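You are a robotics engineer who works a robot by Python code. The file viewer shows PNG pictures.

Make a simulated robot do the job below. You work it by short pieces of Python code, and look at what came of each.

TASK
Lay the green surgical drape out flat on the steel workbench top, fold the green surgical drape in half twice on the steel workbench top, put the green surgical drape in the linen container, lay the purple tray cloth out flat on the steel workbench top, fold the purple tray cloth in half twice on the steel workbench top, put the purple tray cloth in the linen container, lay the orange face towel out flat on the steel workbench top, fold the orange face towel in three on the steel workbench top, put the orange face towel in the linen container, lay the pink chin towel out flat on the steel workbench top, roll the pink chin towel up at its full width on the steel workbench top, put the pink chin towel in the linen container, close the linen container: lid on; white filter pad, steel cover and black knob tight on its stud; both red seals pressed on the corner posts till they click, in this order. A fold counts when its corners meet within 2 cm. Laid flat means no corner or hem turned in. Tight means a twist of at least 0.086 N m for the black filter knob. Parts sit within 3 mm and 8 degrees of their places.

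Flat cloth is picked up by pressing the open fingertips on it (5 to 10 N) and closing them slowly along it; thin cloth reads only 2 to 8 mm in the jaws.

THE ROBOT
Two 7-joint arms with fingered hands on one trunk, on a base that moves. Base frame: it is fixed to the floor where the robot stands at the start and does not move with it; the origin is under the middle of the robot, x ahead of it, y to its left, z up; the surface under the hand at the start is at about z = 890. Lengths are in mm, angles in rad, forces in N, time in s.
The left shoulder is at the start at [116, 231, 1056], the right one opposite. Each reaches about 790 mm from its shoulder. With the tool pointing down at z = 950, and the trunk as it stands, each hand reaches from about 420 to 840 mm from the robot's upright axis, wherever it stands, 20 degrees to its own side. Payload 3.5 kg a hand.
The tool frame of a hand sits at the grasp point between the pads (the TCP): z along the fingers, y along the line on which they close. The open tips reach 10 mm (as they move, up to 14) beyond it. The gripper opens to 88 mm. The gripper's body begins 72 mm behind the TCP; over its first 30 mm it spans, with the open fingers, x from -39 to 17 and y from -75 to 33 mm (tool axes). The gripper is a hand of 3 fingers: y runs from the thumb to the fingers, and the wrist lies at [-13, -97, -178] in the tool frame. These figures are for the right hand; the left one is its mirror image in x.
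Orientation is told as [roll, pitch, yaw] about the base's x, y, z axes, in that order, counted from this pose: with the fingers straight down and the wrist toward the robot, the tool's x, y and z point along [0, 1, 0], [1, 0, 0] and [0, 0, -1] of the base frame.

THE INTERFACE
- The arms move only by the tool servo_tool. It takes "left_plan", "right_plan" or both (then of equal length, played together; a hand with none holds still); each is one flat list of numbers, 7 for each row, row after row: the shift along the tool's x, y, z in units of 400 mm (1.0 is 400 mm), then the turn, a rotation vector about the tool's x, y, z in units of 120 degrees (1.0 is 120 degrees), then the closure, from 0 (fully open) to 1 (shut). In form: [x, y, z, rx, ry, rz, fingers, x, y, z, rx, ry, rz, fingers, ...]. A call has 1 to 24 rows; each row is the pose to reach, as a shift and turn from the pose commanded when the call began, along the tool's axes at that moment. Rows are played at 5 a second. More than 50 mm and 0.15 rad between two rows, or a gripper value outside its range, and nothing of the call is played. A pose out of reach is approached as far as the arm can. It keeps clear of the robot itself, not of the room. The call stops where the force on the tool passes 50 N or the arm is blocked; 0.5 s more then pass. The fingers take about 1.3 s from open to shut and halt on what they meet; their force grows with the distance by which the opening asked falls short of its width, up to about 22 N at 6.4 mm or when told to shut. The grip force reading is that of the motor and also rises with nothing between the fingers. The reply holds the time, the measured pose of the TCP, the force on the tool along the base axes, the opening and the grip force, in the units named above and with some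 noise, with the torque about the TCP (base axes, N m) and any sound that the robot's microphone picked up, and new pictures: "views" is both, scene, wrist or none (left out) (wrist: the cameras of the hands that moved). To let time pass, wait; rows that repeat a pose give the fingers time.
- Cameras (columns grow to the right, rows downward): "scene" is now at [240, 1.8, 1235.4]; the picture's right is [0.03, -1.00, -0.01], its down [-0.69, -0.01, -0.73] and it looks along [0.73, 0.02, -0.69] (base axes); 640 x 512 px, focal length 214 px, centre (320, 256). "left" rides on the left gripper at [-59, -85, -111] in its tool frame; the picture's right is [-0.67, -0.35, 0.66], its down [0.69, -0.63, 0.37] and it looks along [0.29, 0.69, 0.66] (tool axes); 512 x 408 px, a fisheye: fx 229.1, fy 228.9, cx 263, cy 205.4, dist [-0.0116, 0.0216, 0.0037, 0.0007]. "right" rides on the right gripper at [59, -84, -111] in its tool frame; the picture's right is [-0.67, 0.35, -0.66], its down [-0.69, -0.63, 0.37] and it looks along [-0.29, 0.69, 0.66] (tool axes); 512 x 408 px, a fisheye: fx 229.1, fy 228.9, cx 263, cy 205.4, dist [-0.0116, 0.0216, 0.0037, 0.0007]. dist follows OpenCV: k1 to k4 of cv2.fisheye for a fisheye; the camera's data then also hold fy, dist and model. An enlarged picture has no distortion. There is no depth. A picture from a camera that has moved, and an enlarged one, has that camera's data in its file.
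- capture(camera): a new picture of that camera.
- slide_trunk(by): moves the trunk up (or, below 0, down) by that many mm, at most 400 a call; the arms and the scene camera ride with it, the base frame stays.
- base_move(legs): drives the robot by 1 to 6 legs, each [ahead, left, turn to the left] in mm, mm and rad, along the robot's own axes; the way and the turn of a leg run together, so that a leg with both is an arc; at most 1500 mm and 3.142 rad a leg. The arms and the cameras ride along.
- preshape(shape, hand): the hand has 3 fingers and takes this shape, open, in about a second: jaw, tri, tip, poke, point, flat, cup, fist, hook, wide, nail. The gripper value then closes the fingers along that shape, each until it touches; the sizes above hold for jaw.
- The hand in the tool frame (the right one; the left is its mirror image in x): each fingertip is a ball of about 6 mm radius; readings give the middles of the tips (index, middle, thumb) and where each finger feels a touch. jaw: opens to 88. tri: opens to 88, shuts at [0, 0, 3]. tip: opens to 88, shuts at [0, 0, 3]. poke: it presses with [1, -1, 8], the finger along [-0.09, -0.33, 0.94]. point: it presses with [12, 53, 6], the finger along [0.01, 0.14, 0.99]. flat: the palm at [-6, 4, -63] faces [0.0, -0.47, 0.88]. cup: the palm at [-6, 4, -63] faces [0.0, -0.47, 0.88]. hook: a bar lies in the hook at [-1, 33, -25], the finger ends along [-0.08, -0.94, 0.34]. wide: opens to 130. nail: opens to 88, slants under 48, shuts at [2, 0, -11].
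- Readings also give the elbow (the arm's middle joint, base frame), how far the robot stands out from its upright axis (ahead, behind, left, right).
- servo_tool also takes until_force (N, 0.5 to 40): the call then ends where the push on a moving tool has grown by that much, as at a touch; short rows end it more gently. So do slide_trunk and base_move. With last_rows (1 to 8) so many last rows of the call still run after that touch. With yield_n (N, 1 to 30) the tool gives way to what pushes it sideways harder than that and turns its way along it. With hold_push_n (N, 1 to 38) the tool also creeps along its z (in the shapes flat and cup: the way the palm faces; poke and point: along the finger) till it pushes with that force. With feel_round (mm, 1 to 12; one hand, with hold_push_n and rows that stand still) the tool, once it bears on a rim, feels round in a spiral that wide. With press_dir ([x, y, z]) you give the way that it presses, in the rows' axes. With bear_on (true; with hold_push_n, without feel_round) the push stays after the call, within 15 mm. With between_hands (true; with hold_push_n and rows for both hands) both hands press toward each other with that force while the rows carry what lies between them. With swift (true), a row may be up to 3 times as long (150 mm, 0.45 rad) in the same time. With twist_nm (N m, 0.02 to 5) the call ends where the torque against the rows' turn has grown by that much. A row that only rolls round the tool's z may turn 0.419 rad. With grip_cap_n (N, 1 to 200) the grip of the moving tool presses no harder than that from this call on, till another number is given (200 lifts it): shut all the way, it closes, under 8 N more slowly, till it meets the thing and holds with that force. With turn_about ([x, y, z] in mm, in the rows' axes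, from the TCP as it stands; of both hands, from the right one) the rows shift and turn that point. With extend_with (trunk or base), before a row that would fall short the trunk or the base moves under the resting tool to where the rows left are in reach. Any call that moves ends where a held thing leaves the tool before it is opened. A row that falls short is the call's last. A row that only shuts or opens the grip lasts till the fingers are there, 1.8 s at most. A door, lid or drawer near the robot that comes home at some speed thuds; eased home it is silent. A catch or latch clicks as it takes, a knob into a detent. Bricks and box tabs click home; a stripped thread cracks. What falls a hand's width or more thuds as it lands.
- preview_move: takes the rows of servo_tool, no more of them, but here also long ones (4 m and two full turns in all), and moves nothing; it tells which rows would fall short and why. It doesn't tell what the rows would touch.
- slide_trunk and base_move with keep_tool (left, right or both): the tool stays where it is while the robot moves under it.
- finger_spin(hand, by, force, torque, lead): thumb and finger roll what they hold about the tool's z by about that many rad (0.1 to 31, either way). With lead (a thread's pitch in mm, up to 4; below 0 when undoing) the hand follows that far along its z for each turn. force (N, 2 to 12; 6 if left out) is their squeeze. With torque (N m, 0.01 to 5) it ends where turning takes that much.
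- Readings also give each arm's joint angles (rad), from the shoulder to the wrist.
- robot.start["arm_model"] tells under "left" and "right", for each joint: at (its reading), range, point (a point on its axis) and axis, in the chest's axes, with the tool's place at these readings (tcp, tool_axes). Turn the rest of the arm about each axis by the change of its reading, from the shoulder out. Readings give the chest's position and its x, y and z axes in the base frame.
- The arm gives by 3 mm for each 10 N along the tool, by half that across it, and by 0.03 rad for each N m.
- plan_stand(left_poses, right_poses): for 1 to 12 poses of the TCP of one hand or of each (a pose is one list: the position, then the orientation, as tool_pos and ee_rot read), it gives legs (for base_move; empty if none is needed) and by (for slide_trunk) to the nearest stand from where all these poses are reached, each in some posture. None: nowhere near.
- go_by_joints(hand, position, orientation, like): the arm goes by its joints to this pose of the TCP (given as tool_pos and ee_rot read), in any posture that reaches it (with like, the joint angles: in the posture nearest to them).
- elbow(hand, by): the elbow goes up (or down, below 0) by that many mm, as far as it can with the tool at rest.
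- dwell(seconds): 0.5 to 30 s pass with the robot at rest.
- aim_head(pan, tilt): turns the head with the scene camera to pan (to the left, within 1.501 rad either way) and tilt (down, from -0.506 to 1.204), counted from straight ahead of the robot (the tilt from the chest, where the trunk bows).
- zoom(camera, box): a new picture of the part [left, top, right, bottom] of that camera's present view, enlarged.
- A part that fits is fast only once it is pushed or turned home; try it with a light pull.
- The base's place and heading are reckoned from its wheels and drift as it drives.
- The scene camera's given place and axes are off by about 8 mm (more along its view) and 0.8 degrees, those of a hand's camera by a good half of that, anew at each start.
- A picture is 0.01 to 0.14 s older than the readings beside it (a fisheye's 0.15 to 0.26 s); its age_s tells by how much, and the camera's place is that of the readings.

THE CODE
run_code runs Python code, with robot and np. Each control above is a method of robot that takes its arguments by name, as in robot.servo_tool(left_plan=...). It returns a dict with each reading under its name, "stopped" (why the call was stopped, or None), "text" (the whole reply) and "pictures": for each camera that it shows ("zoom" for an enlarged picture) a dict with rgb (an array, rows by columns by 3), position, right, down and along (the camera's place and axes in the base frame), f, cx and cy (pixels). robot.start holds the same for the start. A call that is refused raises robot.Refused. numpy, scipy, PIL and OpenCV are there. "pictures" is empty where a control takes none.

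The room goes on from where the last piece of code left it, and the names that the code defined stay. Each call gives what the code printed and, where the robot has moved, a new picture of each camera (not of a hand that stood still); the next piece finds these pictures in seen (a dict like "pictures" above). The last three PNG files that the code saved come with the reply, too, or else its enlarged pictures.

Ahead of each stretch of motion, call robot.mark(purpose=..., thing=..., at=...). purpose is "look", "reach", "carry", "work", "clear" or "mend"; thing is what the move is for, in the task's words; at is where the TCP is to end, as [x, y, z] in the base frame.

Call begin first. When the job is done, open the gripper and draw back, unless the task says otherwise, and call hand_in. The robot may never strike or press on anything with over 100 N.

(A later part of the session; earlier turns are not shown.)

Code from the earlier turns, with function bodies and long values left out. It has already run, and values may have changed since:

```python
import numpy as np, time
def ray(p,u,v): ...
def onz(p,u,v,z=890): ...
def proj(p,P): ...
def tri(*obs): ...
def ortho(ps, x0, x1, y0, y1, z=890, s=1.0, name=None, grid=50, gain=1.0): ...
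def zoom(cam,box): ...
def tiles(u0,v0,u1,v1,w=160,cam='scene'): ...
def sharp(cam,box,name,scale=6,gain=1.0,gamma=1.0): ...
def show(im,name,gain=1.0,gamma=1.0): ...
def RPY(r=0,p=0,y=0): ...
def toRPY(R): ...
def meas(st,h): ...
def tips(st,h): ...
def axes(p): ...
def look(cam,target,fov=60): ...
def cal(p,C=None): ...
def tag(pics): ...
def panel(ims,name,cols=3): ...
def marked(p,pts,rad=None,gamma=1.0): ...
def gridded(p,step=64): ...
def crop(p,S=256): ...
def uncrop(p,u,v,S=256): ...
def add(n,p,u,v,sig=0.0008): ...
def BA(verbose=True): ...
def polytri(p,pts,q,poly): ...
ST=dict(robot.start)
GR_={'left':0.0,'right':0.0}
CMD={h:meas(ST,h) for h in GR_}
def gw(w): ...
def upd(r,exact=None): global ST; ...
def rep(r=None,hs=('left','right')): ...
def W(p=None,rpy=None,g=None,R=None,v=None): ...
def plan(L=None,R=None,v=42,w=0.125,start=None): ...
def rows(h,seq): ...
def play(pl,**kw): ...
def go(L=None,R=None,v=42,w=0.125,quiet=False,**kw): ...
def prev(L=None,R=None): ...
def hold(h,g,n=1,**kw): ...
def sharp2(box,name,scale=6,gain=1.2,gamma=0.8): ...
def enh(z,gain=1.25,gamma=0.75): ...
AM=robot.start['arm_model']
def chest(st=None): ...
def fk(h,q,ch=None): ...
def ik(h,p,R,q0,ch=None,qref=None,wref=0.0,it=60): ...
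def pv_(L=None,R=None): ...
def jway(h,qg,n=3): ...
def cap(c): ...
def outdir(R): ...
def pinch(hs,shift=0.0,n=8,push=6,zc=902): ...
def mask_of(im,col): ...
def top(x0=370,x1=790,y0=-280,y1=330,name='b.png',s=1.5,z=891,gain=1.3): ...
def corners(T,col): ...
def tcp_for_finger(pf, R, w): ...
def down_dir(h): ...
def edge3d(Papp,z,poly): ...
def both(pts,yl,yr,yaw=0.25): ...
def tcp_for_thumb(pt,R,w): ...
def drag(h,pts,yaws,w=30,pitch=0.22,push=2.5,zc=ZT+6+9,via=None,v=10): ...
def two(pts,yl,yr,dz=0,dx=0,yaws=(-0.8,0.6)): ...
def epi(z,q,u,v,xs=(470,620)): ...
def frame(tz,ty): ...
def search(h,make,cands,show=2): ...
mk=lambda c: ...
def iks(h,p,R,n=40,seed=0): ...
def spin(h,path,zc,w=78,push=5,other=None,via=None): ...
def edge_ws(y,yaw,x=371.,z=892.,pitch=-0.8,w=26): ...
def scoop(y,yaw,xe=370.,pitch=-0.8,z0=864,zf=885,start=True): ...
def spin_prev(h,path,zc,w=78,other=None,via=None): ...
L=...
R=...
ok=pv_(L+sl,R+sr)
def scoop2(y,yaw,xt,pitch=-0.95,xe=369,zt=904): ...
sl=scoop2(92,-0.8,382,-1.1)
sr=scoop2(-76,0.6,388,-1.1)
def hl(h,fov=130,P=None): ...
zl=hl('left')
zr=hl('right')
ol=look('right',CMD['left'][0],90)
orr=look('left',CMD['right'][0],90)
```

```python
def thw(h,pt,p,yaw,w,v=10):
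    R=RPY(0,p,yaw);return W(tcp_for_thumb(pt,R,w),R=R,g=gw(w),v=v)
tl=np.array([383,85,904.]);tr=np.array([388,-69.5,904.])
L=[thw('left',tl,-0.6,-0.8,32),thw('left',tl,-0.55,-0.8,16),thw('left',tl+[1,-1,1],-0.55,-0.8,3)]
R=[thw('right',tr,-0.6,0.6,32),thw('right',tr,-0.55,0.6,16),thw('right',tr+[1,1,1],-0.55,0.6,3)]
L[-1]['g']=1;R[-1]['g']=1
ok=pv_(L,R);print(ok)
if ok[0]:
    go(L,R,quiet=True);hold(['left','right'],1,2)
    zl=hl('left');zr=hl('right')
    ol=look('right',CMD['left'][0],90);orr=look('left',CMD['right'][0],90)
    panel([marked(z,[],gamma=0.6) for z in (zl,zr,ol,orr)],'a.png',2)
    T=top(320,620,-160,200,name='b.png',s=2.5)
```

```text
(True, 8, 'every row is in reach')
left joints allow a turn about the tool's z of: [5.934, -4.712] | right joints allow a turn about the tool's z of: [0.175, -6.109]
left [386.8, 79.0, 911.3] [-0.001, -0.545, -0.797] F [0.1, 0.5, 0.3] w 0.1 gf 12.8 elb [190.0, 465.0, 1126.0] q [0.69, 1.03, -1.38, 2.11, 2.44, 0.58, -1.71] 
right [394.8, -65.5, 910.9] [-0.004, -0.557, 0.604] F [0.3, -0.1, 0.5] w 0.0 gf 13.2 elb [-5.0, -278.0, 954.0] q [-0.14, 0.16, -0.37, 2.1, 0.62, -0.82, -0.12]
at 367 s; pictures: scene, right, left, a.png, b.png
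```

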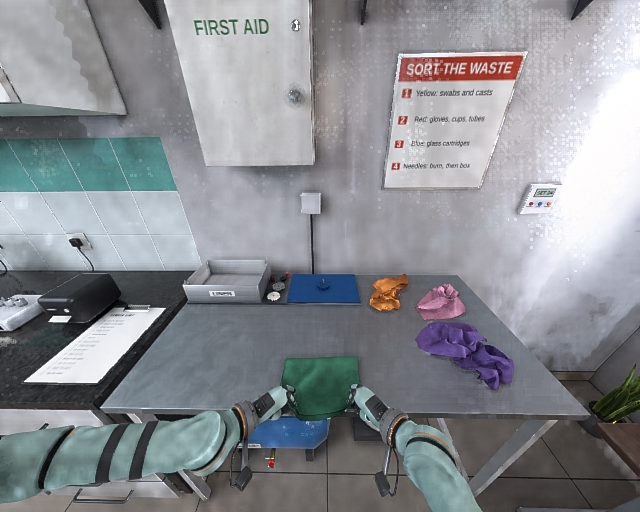

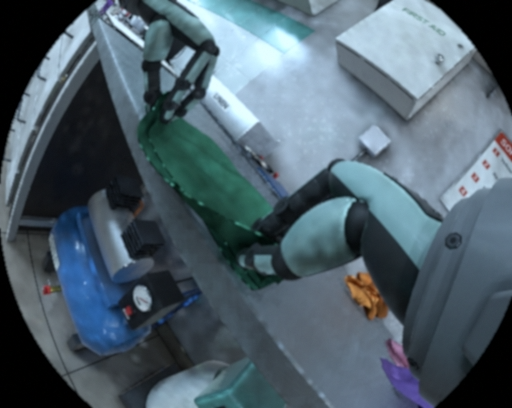

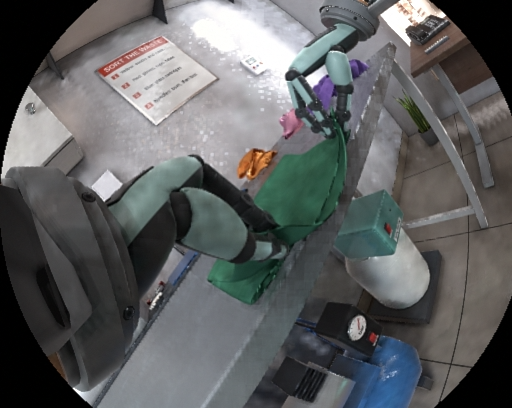

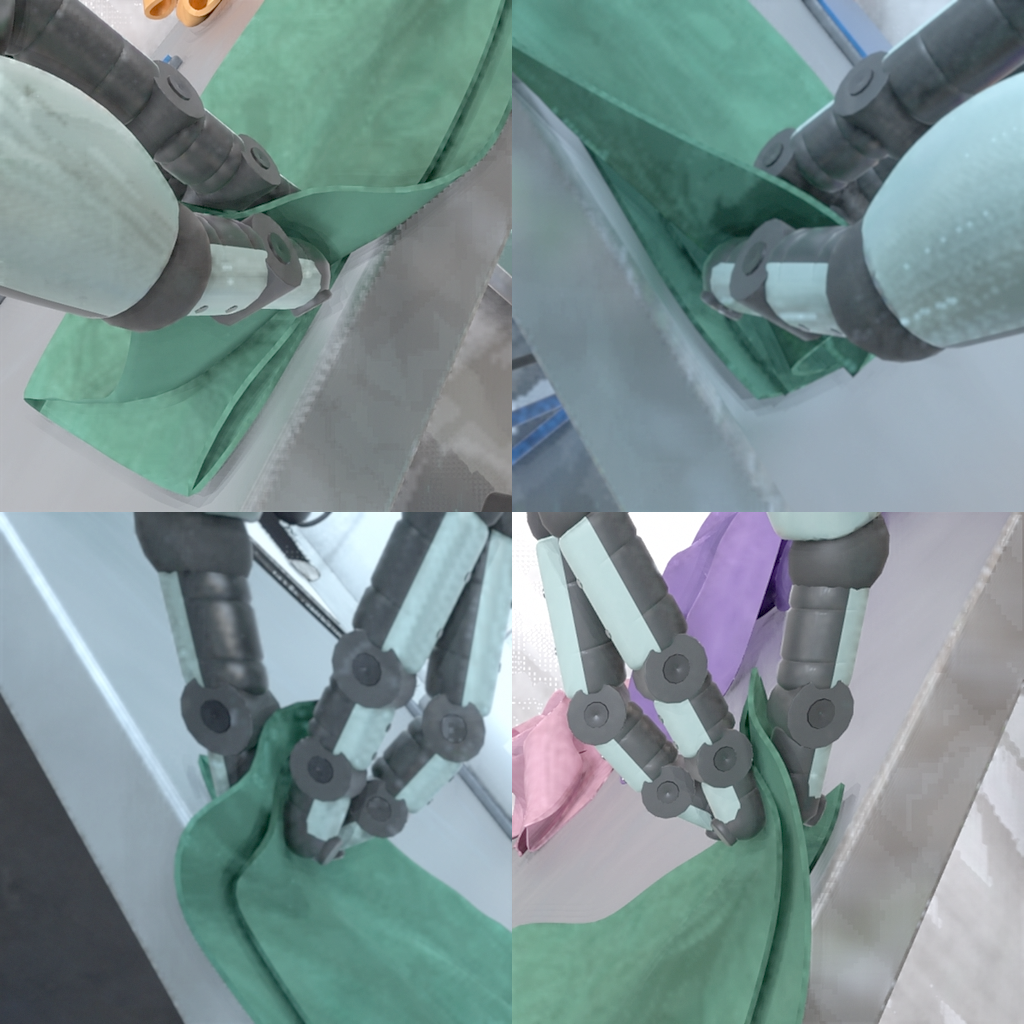

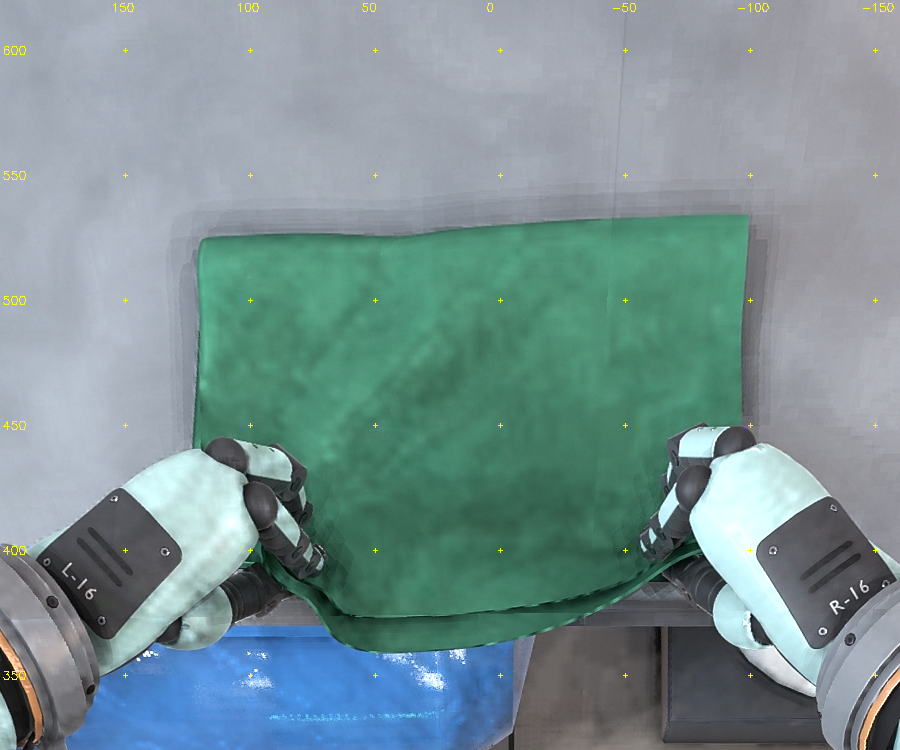

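```python
print('L bottom corner',onz(cal(zl),190,495,891).round(),'far',onz(cal(zl),24,398,893).round())
print('R bottom corner',onz(cal(zr),273,398,891).round(),onz(cal(zr),346,372,895).round())
def two2(pts,yl,yr,dxl=0,dxr=0,yaws=(-0.8,0.6)):
    return [W([x+dxl,yl,z],[0,p,yaws[0]]) for x,z,p in pts],[W([x+dxr,yr,z],[0,p,yaws[1]]) for x,z,p in pts]
out=[(420,962,-0.6),(480,1012,-0.55),(532,1022,-0.5),(572,998,-0.5)]
back=[(542,1010,-0.5),(502,990,-0.6),(452,942,-0.8),(424,914,-0.95)]
L,R=two2(out+back,90,-72)
print(pv_(L,R))
```

```text
L bottom corner [401. 123. 891.] far [557. 114. 893.]
R bottom corner [403. -89. 891.] [434. -94. 895.]
(True, 12, 'every row is in reach')
at 367 s; pictures: scene
```

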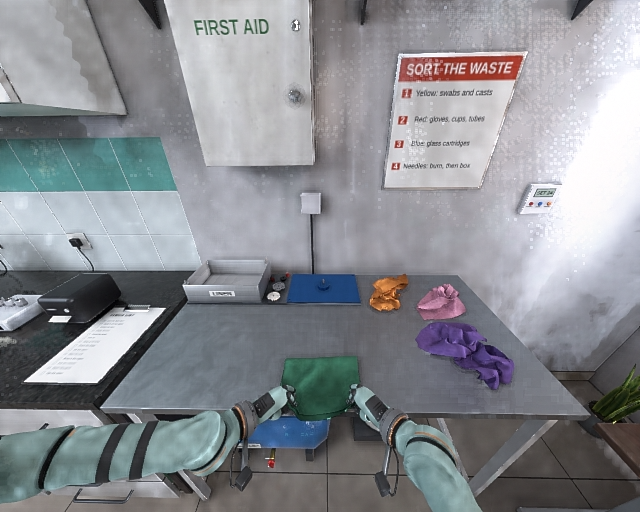

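```python
robot.mark(purpose='mend',thing='green surgical drape',at=[572,8,998])
L,R=two2(out,88,-71)
go(L,R,v=28)
T=top(340,700,-160,200,name='b.png',s=2.5)
zl=look('left',[500,60,920],260);zr=look('right',[500,-50,920],260)
panel([marked(z,[],gamma=0.6) for z in (zl,zr)],'a.png',2)
```

```text
left joints allow a turn about the tool's z of: [4.014, -0.524] | right joints allow a turn about the tool's z of: [0.698, -4.363]
left [574.5, 86.5, 997.2] [-0.004, -0.494, -0.798] F [0.4, -3.1, 0.1] w 0.1 gf 12.8 elb [298.0, 403.0, 1258.0] q [1.4, 0.95, -1.73, 1.62, 2.49, 0.2, -0.96] 
right [572.8, -71.0, 999.1] [0.005, -0.509, 0.598] F [-0.4, 4.5, -1.1] w 0.0 gf 12.9 elb [196.0, -290.0, 1005.0] q [0.52, 0.25, -0.26, 1.7, 0.84, -1.05, 0.15]
at 370 s; pictures: scene, right, left, b.png, a.png
```

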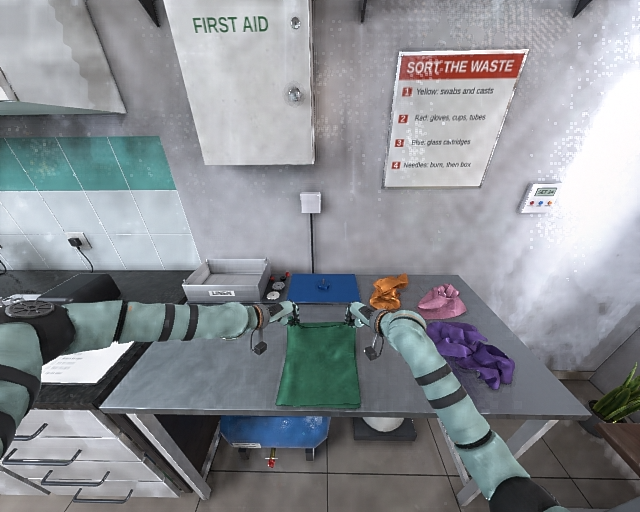

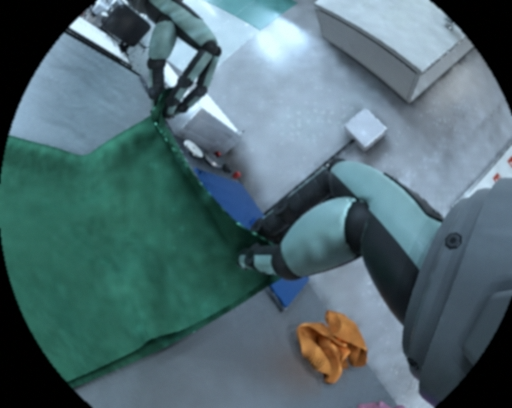

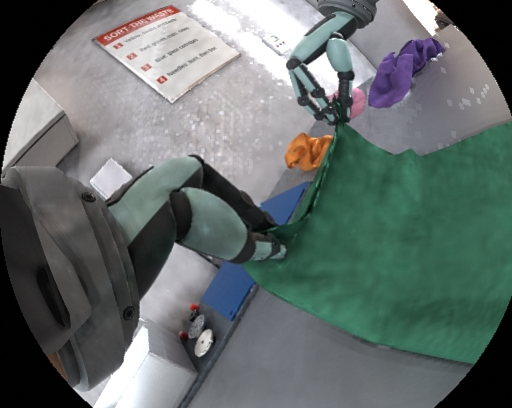

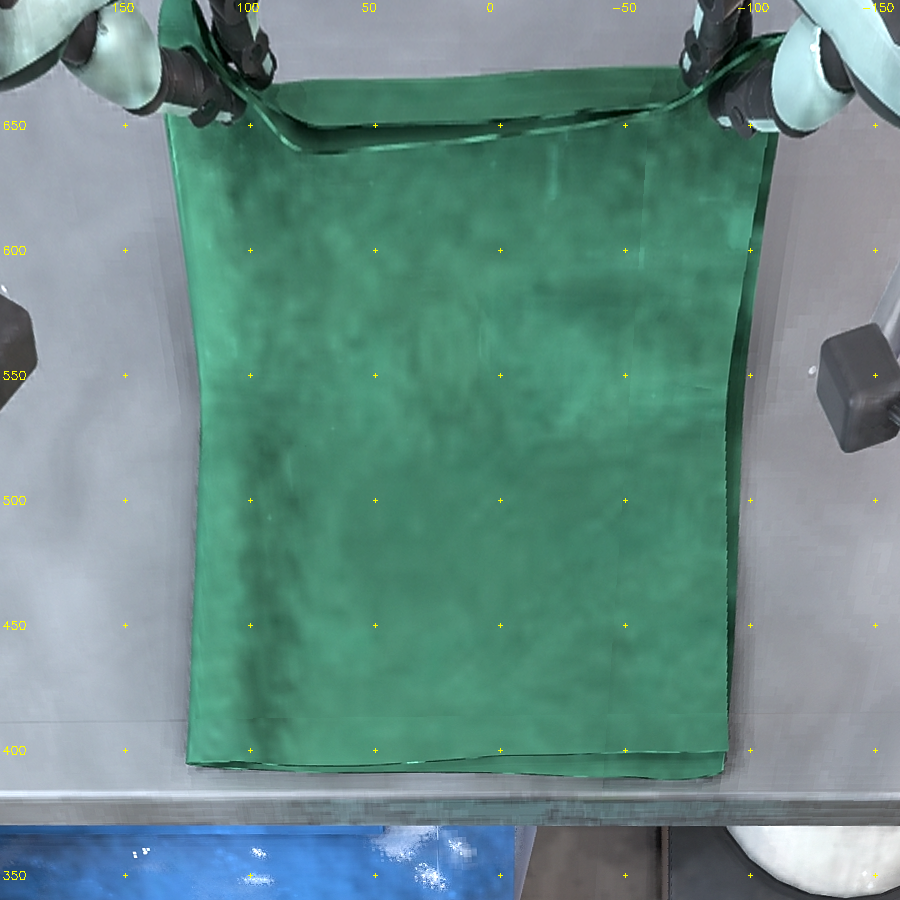

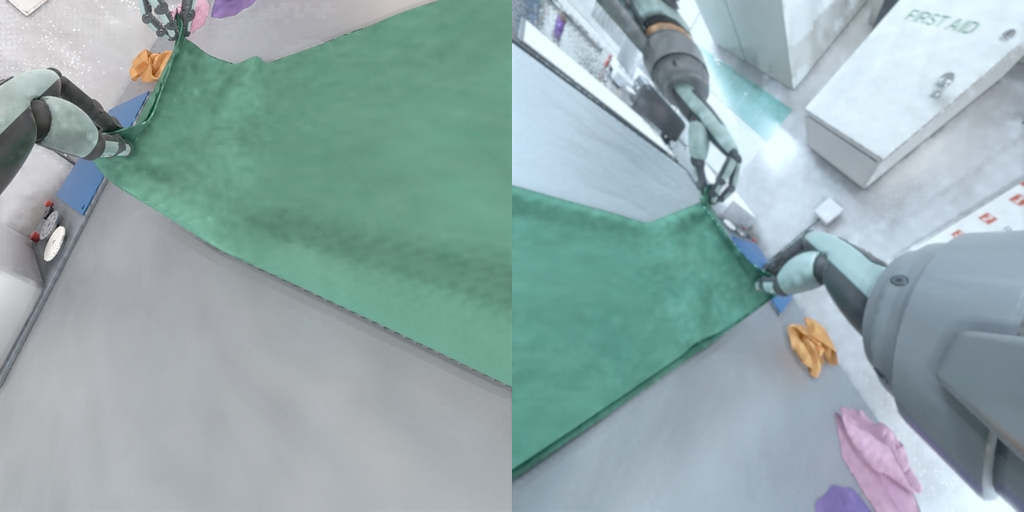

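```python
robot.mark(purpose='work',thing='green surgical drape',at=[430,12,914])
back=[(542,1008,-0.5),(502,988,-0.6),(456,942,-0.8),(430,915,-0.95)]
L,R=two2(back,90,-65)
ok=pv_(L,R);print(ok)
if ok[0]:
    go(L,R,v=24)
    T=top(340,620,-160,200,name='b.png',s=2.5)
    zl=hl('left',170);zr=hl('right',170)
    ol=look('right',CMD['left'][0],110);orr=look('left',CMD['right'][0],110)
    panel([marked(z,[],gamma=0.6) for z in (zl,zr,ol,orr)],'a.png',2)
```

```text
(True, 6, 'every row is in reach')
left joints allow a turn about the tool's z of: [2.967, -4.363] | right joints allow a turn about the tool's z of: [0.524, -3.84]
left [430.4, 88.9, 914.6] [0.002, -0.942, -0.799] F [0.5, -0.3, -0.9] w 0.1 gf 13.2 elb [197.0, 450.0, 1110.0] q [0.7, 0.96, -1.5, 1.81, 1.31, 0.82, -0.77] 
right [430.5, -65.7, 914.5] [0.002, -0.951, 0.593] F [0.3, 0.4, -0.2] w 0.0 gf 13.3 elb [28.0, -346.0, 969.0] q [-0.02, 0.4, -0.55, 1.84, 0.57, 0.03, -0.28]
at 372 s; pictures: scene, right, left, b.png, a.png
```

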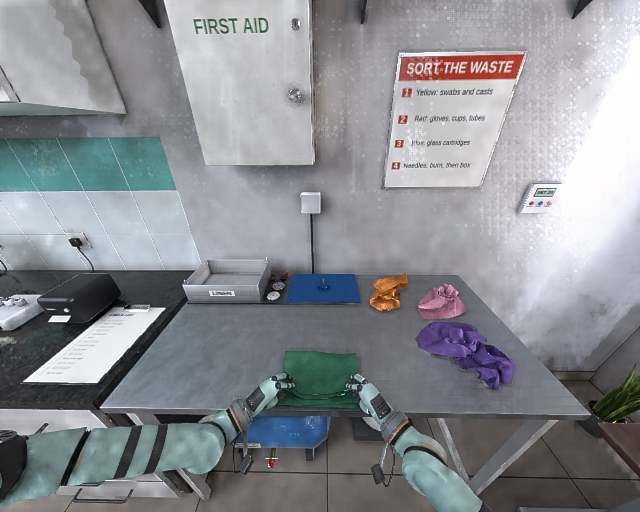

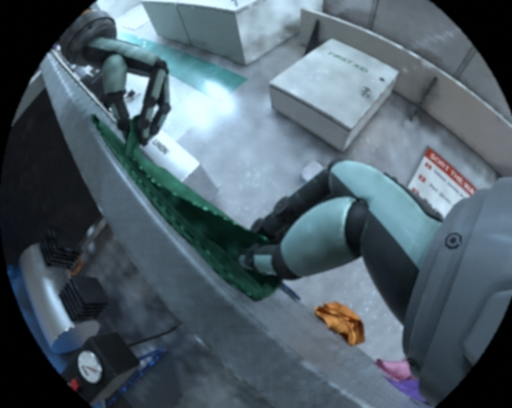

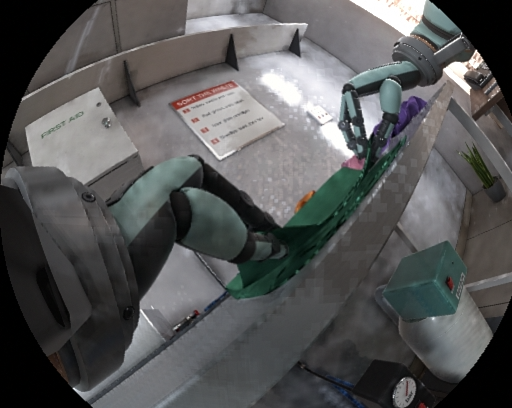

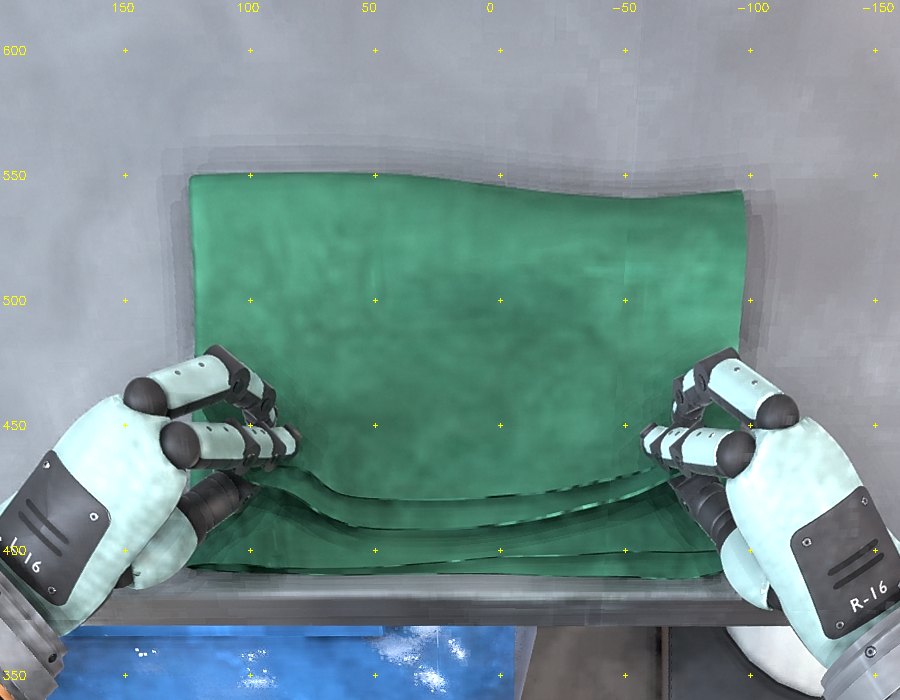

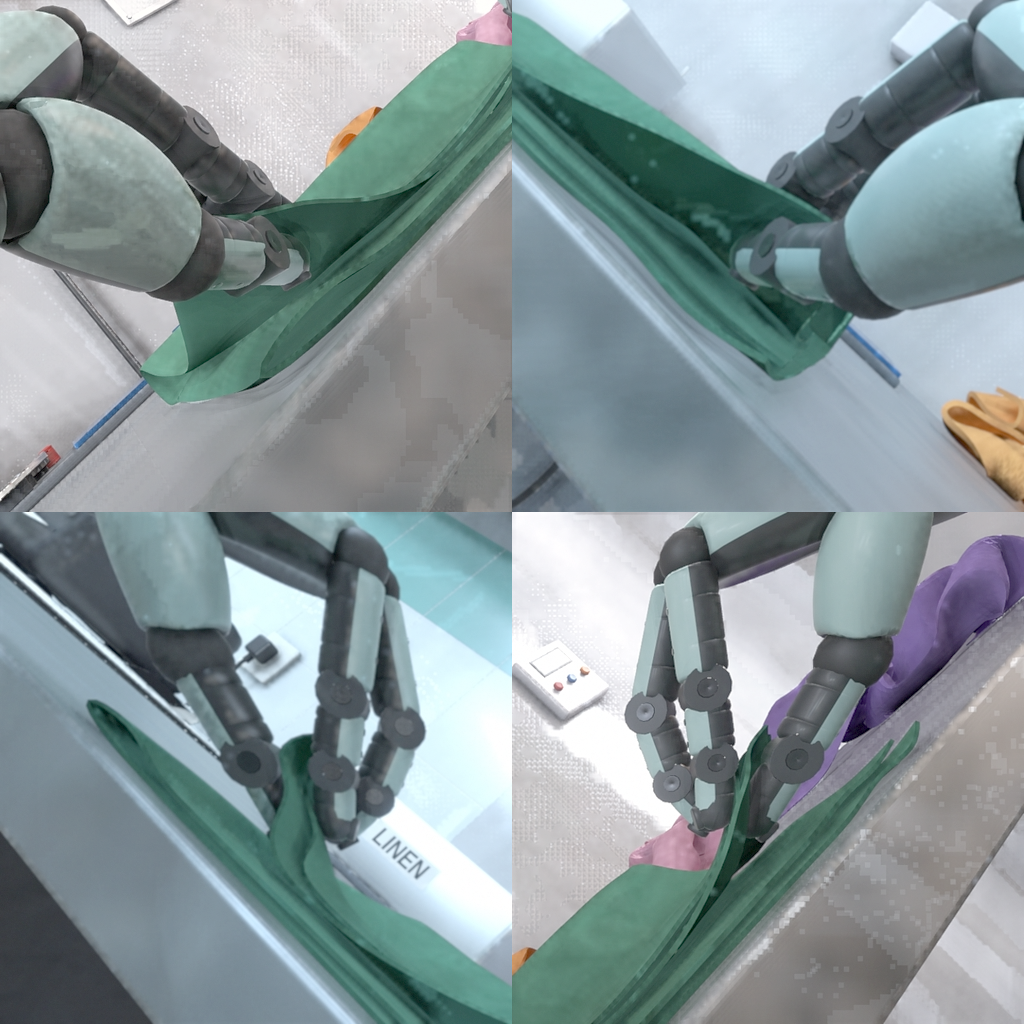

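```python
L=[W([416,90,912],[0,-1.0,-0.8])];R=[W([419,-65,912],[0,-1.0,0.6])]
go(L,R,v=8,quiet=True)
T=top(340,620,-160,200,name='a.png',s=2.5)
tl=tips(ST,'left')[2];tr=tips(ST,'right')[2];print(tl.round(),tr.round())
robot.mark(purpose='clear',thing='green surgical drape',at=[370,140,935])
dl=np.array([-np.cos(.8),np.sin(.8),0]);dr=np.array([-np.cos(.6),-np.sin(.6),0])
L=[thw('left',tl,-1.0,-0.8,18),thw('left',tl+dl*22+[0,6,1],-1.0,-0.8,22),thw('left',tl+dl*55+[0,18,10],-0.9,-0.8,26,20)]
R=[thw('right',tr,-1.0,0.6,18),thw('right',tr+dr*22+[0,-8,1],-1.0,0.6,22),thw('right',tr+dr*55+[0,-24,10],-0.9,0.6,26,20)]
ok=pv_(L,R);print(ok)
if ok[0]:
    go(L,R)
    T=top(340,620,-160,200,name='b.png',s=2.5)
    zl=look('left',[400,110,897],130);zr=look('right',[400,-85,897],130)
    panel([marked(z,[],gamma=0.6) for z in (zl,zr)],'c.png',2)
```

```text
[415.  89. 903.] [416. -67. 903.]
(True, 8, 'every row is in reach')
left joints allow a turn about the tool's z of: [2.618, -4.887] | right joints allow a turn about the tool's z of: [0.524, -6.109]
left [382.3, 138.9, 929.8] [-0.001, -0.897, -0.795] F [-0.4, -0.3, 0.8] w 27.0 gf 0.0 elb [160.0, 490.0, 1148.0] q [0.63, 1.17, -1.5, 2.0, 1.27, 0.82, -0.78] 
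right [379.5, -116.4, 929.5] [-0.001, -0.902, 0.6] F [0.3, -0.3, 0.6] w 25.2 gf 0.0 elb [-24.0, -394.0, 990.0] q [-0.19, 0.57, -0.49, 2.07, 0.61, -0.02, -0.22]
at 375 s; pictures: scene, right, left, a.png, b.png, c.png
```

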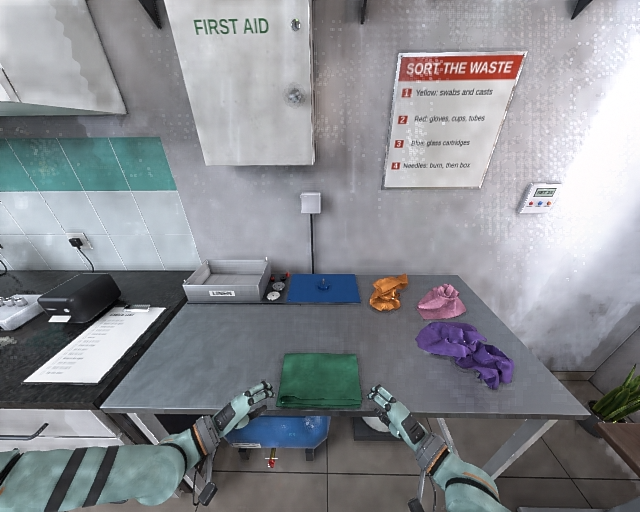

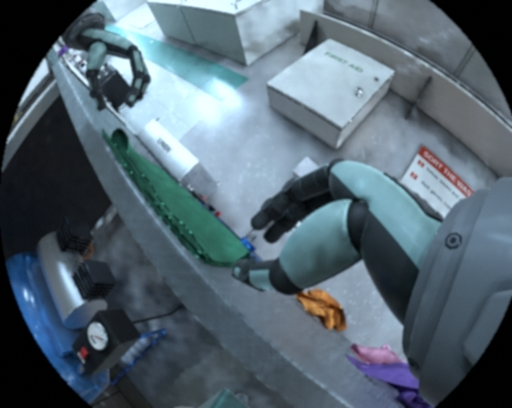

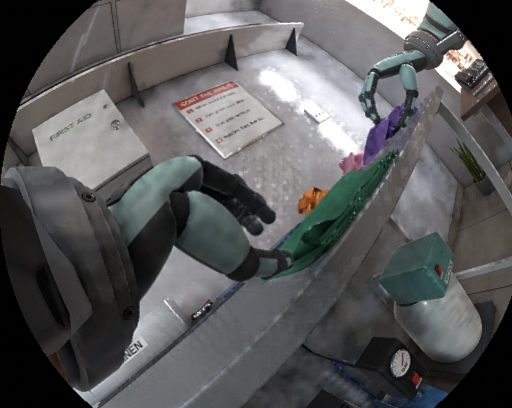

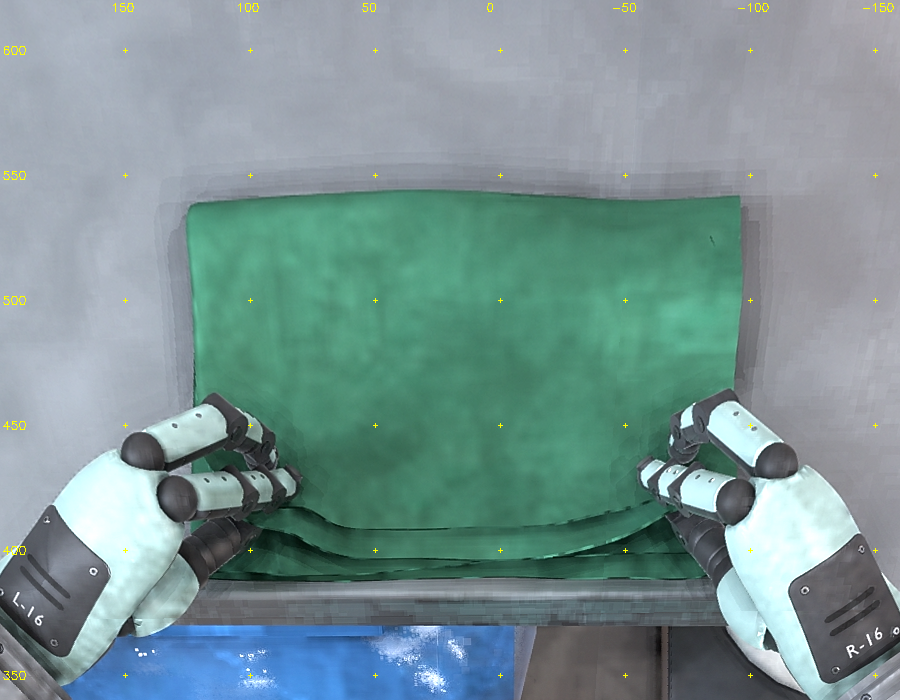

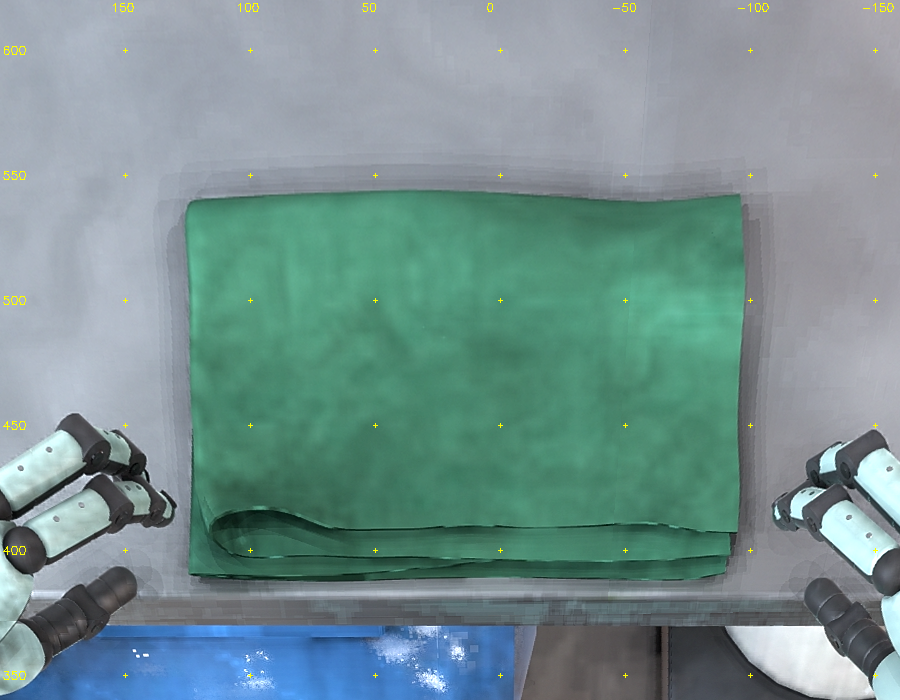

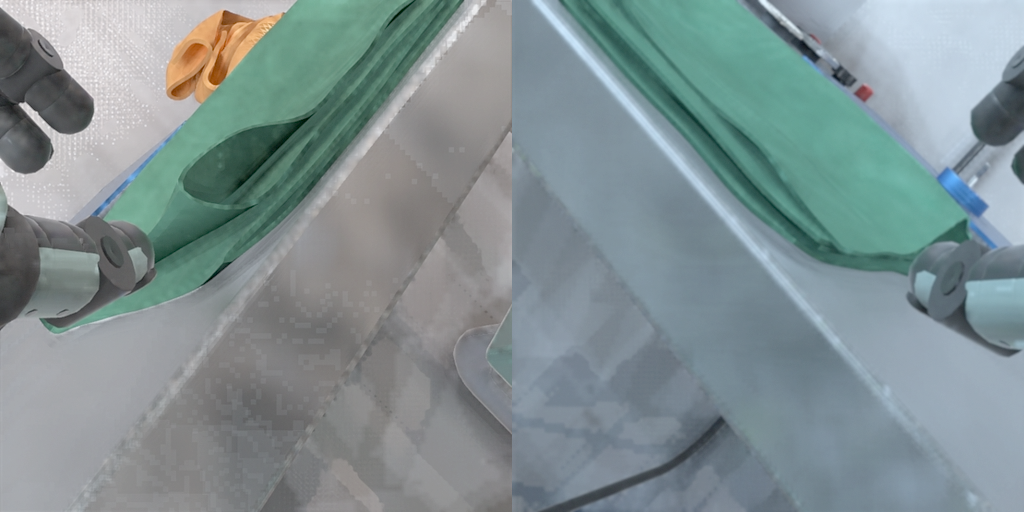

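```python
robot.mark(purpose='reach',thing='green surgical drape',at=[432,85,912])
def thumbdrag_ws(h,x0,x1,y,yaw,zt=909,w=26,p=-0.6):
    a=[thw(h,[x0-25,y+(18 if h=='left' else -18),zt+28],p-0.1,yaw,w,30),thw(h,[x0,y,zt+14],p,yaw,w,20),thw(h,[x0,y,zt],p,yaw,w,12)]
    return a,[thw(h,[x1,y,zt],p,yaw,w,10)]
al,dl_=thumbdrag_ws('left',472,428,75,-0.8);ar,dr_=thumbdrag_ws('right',472,428,-48,0.6)
def scoop3(h,y,yaw,xe=371,pitch=-0.9,z0=856,zf=890):
    t=np.tan(yaw)*0.5
    f=lambda x,z,w,v=14:thw(h,[x,y+(x-xe)*t,z],pitch,yaw,w,v)
    return [f(xe-42,z0+16,60,24),f(xe-28,z0,66),f(xe,z0,66),f(xe,z0+20,42),f(xe,zf,22)]
upl=[thw('left',[420,80,925],-0.65,-0.8,30,18),thw('left',[345,100,920],-0.8,-0.8,44,28)]
upr=[thw('right',[420,-52,925],-0.65,0.6,30,18),thw('right',[345,-75,920],-0.8,0.6,44,28)]
s3l=scoop3('left',92,-0.8);s3r=scoop3('right',-68,0.6)
ok=pv_(al+dl_+upl+s3l,ar+dr_+upr+s3r);print(ok)
if ok[0]:
    go(al,ar,quiet=True)
    pl=plan(dl_,dr_,v=10)
    for h in pl: pl[h]=[(CMD[h][0],CMD[h][1],GR_[h])]*4+pl[h]
    print(down_dir('left'),down_dir('right'))
    r=play(pl,hold_push_n=2.5,press_dir=down_dir('right'));rep(r)
    go(upl+s3l[:2],upr+s3r[:2])
    T=top(320,600,-160,200,name='b.png',s=2.5)
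    zl=look('left',[360,80,880],170);zr=look('right',[360,-60,880],170)
    panel([marked(z,[],gamma=0.6) for z in (zl,zr)],'c.png',2)
```

```text
(True, 25, 'every row is in reach')
[0.0, -0.5646424733950355, 0.8253356149096784] [5.551115123125783e-17, -0.5646424733950353, 0.8253356149096784]
left joints allow a turn about the tool's z of: [0.349, -4.712] | right joints allow a turn about the tool's z of: [0.349, -1.047]
left [439.3, 63.7, 913.6] [0.002, -0.592, -0.803] F [0.6, -0.3, 0.5] w 27.5 gf 0.1 elb [255.0, 431.0, 1168.0] q [1.02, 0.95, -1.68, 1.94, 2.18, 0.66, -1.26] 
right [438.9, -40.1, 913.1] [-0.002, -0.607, 0.6] F [0.6, -0.6, 1.3] w 26.6 gf 0.1 elb [51.0, -296.0, 956.0] q [0.05, 0.24, -0.47, 1.95, 0.46, -0.68, 0.1] 
left joints allow a turn about the tool's z of: [6.109, -4.363] | right joints allow a turn about the tool's z of: [0.524, -3.316]
left [357.3, 90.2, 889.4] [-0.003, -0.897, -0.79] F [0.1, 0.2, 0.0] w 66.8 gf 0.0 elb [169.0, 462.0, 1101.0] q [0.6, 0.98, -1.59, 1.93, 1.31, 0.92, -0.97] 
right [363.5, -65.8, 886.2] [0.0, -0.895, 0.603] F [-0.1, 0.2, 0.7] w 64.2 gf 0.0 elb [-33.0, -345.0, 972.0] q [-0.2, 0.41, -0.59, 1.93, 0.29, 0.06, -0.12]
at 382 s; pictures: scene, right, left, b.png, c.png
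```

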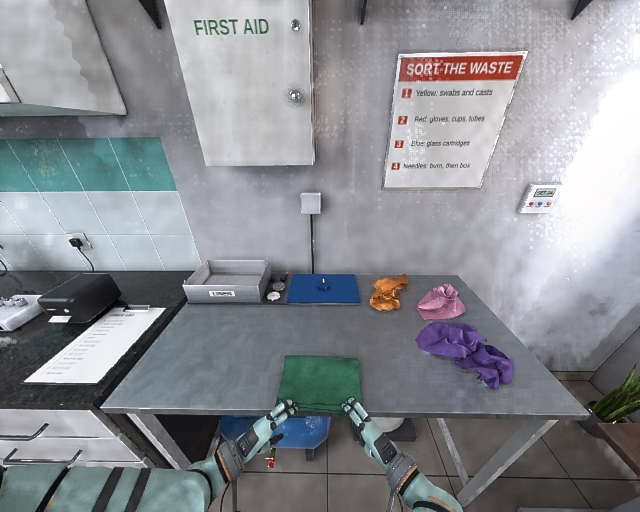

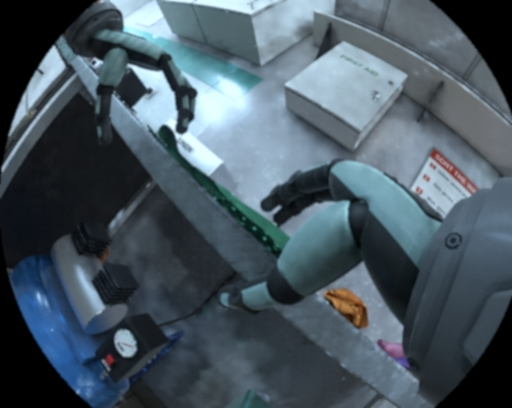

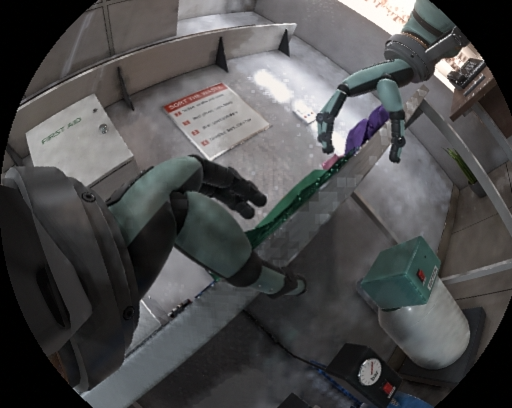

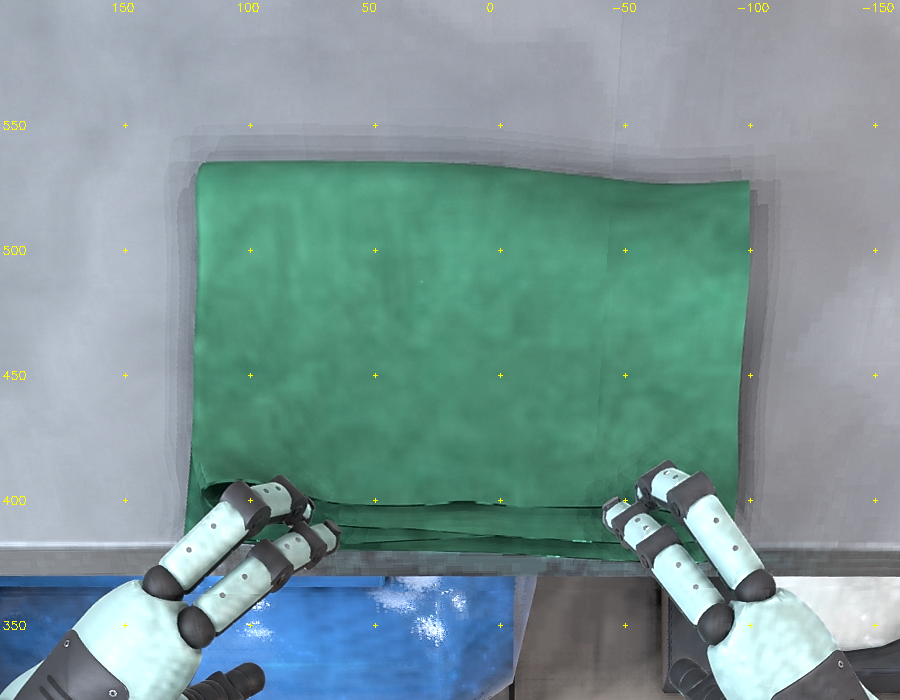

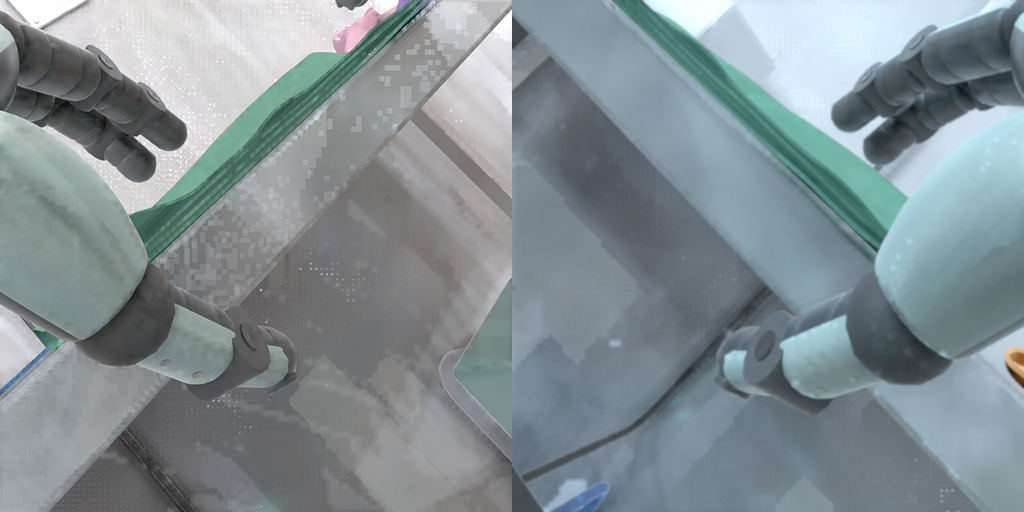

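```python
robot.mark(purpose='mend',thing='green surgical drape',at=[432,70,912])
al=[thw('left',[345,100,905],-0.8,-0.8,46,30),thw('left',[420,85,928],-0.7,-0.8,30,30),thw('left',[462,75,914],-0.6,-0.8,26,20),thw('left',[462,75,901],-0.6,-0.8,26,10)]
ar=[thw('right',[345,-75,905],-0.8,0.6,46,30),thw('right',[420,-58,928],-0.7,0.6,30,30),thw('right',[456,-48,914],-0.6,0.6,26,20),thw('right',[456,-48,901],-0.6,0.6,26,10)]
dl_=[thw('left',[424,75,901],-0.6,-0.8,26,10)];dr_=[thw('right',[424,-48,901],-0.6,0.6,26,10)]
ok=pv_(al+dl_+upl+s3l,ar+dr_+upr+s3r);print(ok)
if ok[0]:
    go(al,ar)
    pl=plan(dl_,dr_,v=10)
    for h in pl: pl[h]=[(CMD[h][0],CMD[h][1],GR_[h])]*4+pl[h]
    r=play(pl,hold_push_n=3,press_dir=down_dir('right'));rep(r)
    T=top(320,600,-160,200,name='b.png',s=2.5)
```

```text
(True, 26, 'every row is in reach')
left joints allow a turn about the tool's z of: [0.349, -4.887] | right joints allow a turn about the tool's z of: [0.349, -0.873]
left [470.9, 64.5, 915.4] [-0.001, -0.599, -0.794] F [0.4, -0.2, -0.3] w 27.0 gf 0.1 elb [257.0, 423.0, 1163.0] q [1.01, 0.92, -1.61, 1.83, 2.18, 0.55, -1.19] 
right [469.8, -39.2, 913.3] [-0.001, -0.596, 0.601] F [-0.1, -0.1, 1.1] w 26.4 gf 0.1 elb [81.0, -296.0, 964.0] q [0.14, 0.24, -0.46, 1.86, 0.51, -0.68, 0.11] 
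left joints allow a turn about the tool's z of: [0.349, -4.712] | right joints allow a turn about the tool's z of: [0.349, -1.047]
left [432.2, 64.3, 912.1] [0.001, -0.6, -0.796] F [0.3, 0.1, 5.1] w 25.6 gf 0.0 elb [249.0, 435.0, 1161.0] q [0.98, 0.96, -1.65, 1.96, 2.17, 0.66, -1.29] 
right [438.1, -39.9, 913.5] [-0.001, -0.597, 0.6] F [0.7, -0.2, 4.5] w 26.3 gf 0.1 elb [50.0, -295.0, 961.0] q [0.05, 0.23, -0.48, 1.96, 0.46, -0.7, 0.11]
at 387 s; pictures: scene, right, left, b.png
```

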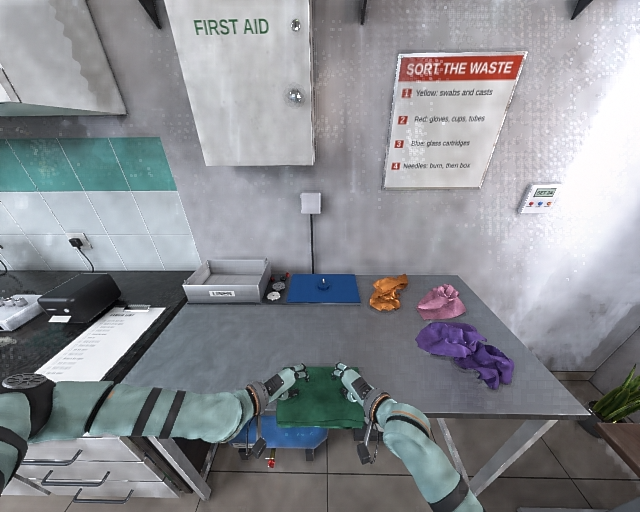

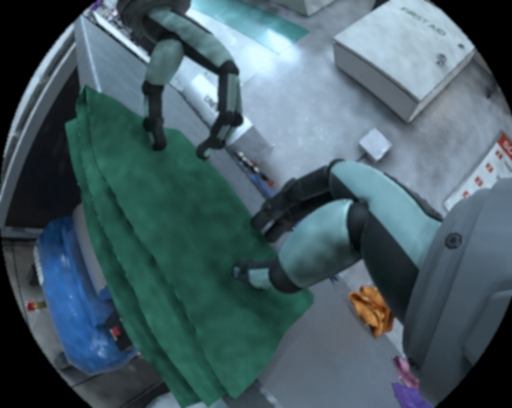

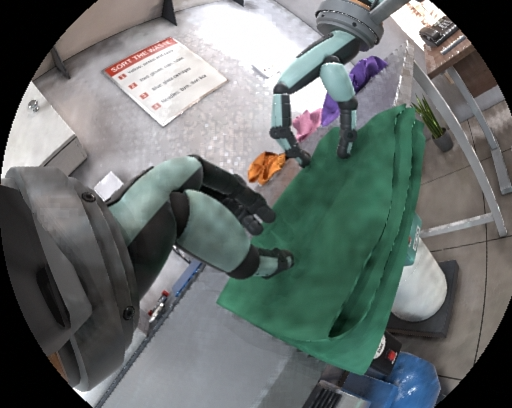

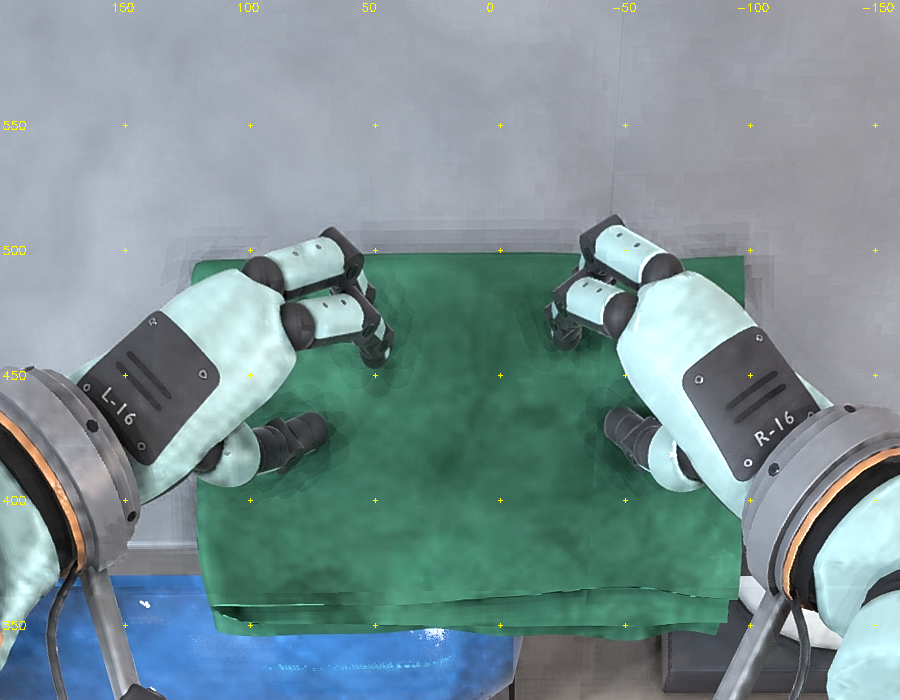

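```python
robot.mark(purpose='reach',thing='green surgical drape',at=[357,90,889])
upl=[thw('left',[418,80,922],-0.65,-0.8,30,18),thw('left',[345,100,920],-0.8,-0.8,44,28)]
upr=[thw('right',[418,-52,922],-0.65,0.6,30,18),thw('right',[345,-75,920],-0.8,0.6,44,28)]
def scoop3(h,y,yaw,xe=371,pitch=-0.9,z0=852,zf=888):
    t=np.tan(yaw)*0.5
    f=lambda x,z,w,v=14:thw(h,[x,y+(x-xe)*t,z],pitch,yaw,w,v)
    return [f(xe-48,z0+24,60,24),f(xe-36,z0,70),f(xe,z0,70),f(xe,z0+20,44),f(xe,zf,22)]
s3l=scoop3('left',92,-0.8);s3r=scoop3('right',-68,0.6)
ok=pv_(upl+s3l,upr+s3r);print(ok)
if ok[0]:
    go(upl+s3l[:2],upr+s3r[:2])
    zl=look('left',[360,80,880],190);zr=look('right',[360,-60,880],190)
    pl_=[np.array([371,92,852.]),np.array([371,92,858.])];pr_=[np.array([371,-68,852.]),np.array([371,-68,858.])]
    panel([marked(zl,pl_+pr_,gamma=0.6),marked(zr,pl_+pr_,gamma=0.6)],'c.png',2)
```

```text
(True, 16, 'every row is in reach')
left joints allow a turn about the tool's z of: [6.109, -4.363] | right joints allow a turn about the tool's z of: [0.524, -3.316]
left [352.8, 94.3, 886.2] [-0.006, -0.903, -0.8] F [-0.8, -0.5, -0.3] w 69.5 gf 0.0 elb [161.0, 465.0, 1096.0] q [0.57, 0.99, -1.56, 1.92, 1.26, 0.9, -0.93] 
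right [354.1, -65.7, 885.2] [0.005, -0.904, 0.598] F [0.0, 0.4, -0.6] w 71.5 gf 0.0 elb [-40.0, -347.0, 977.0] q [-0.23, 0.42, -0.6, 1.94, 0.27, 0.09, -0.13]
at 389 s; pictures: scene, right, left, c.png
```

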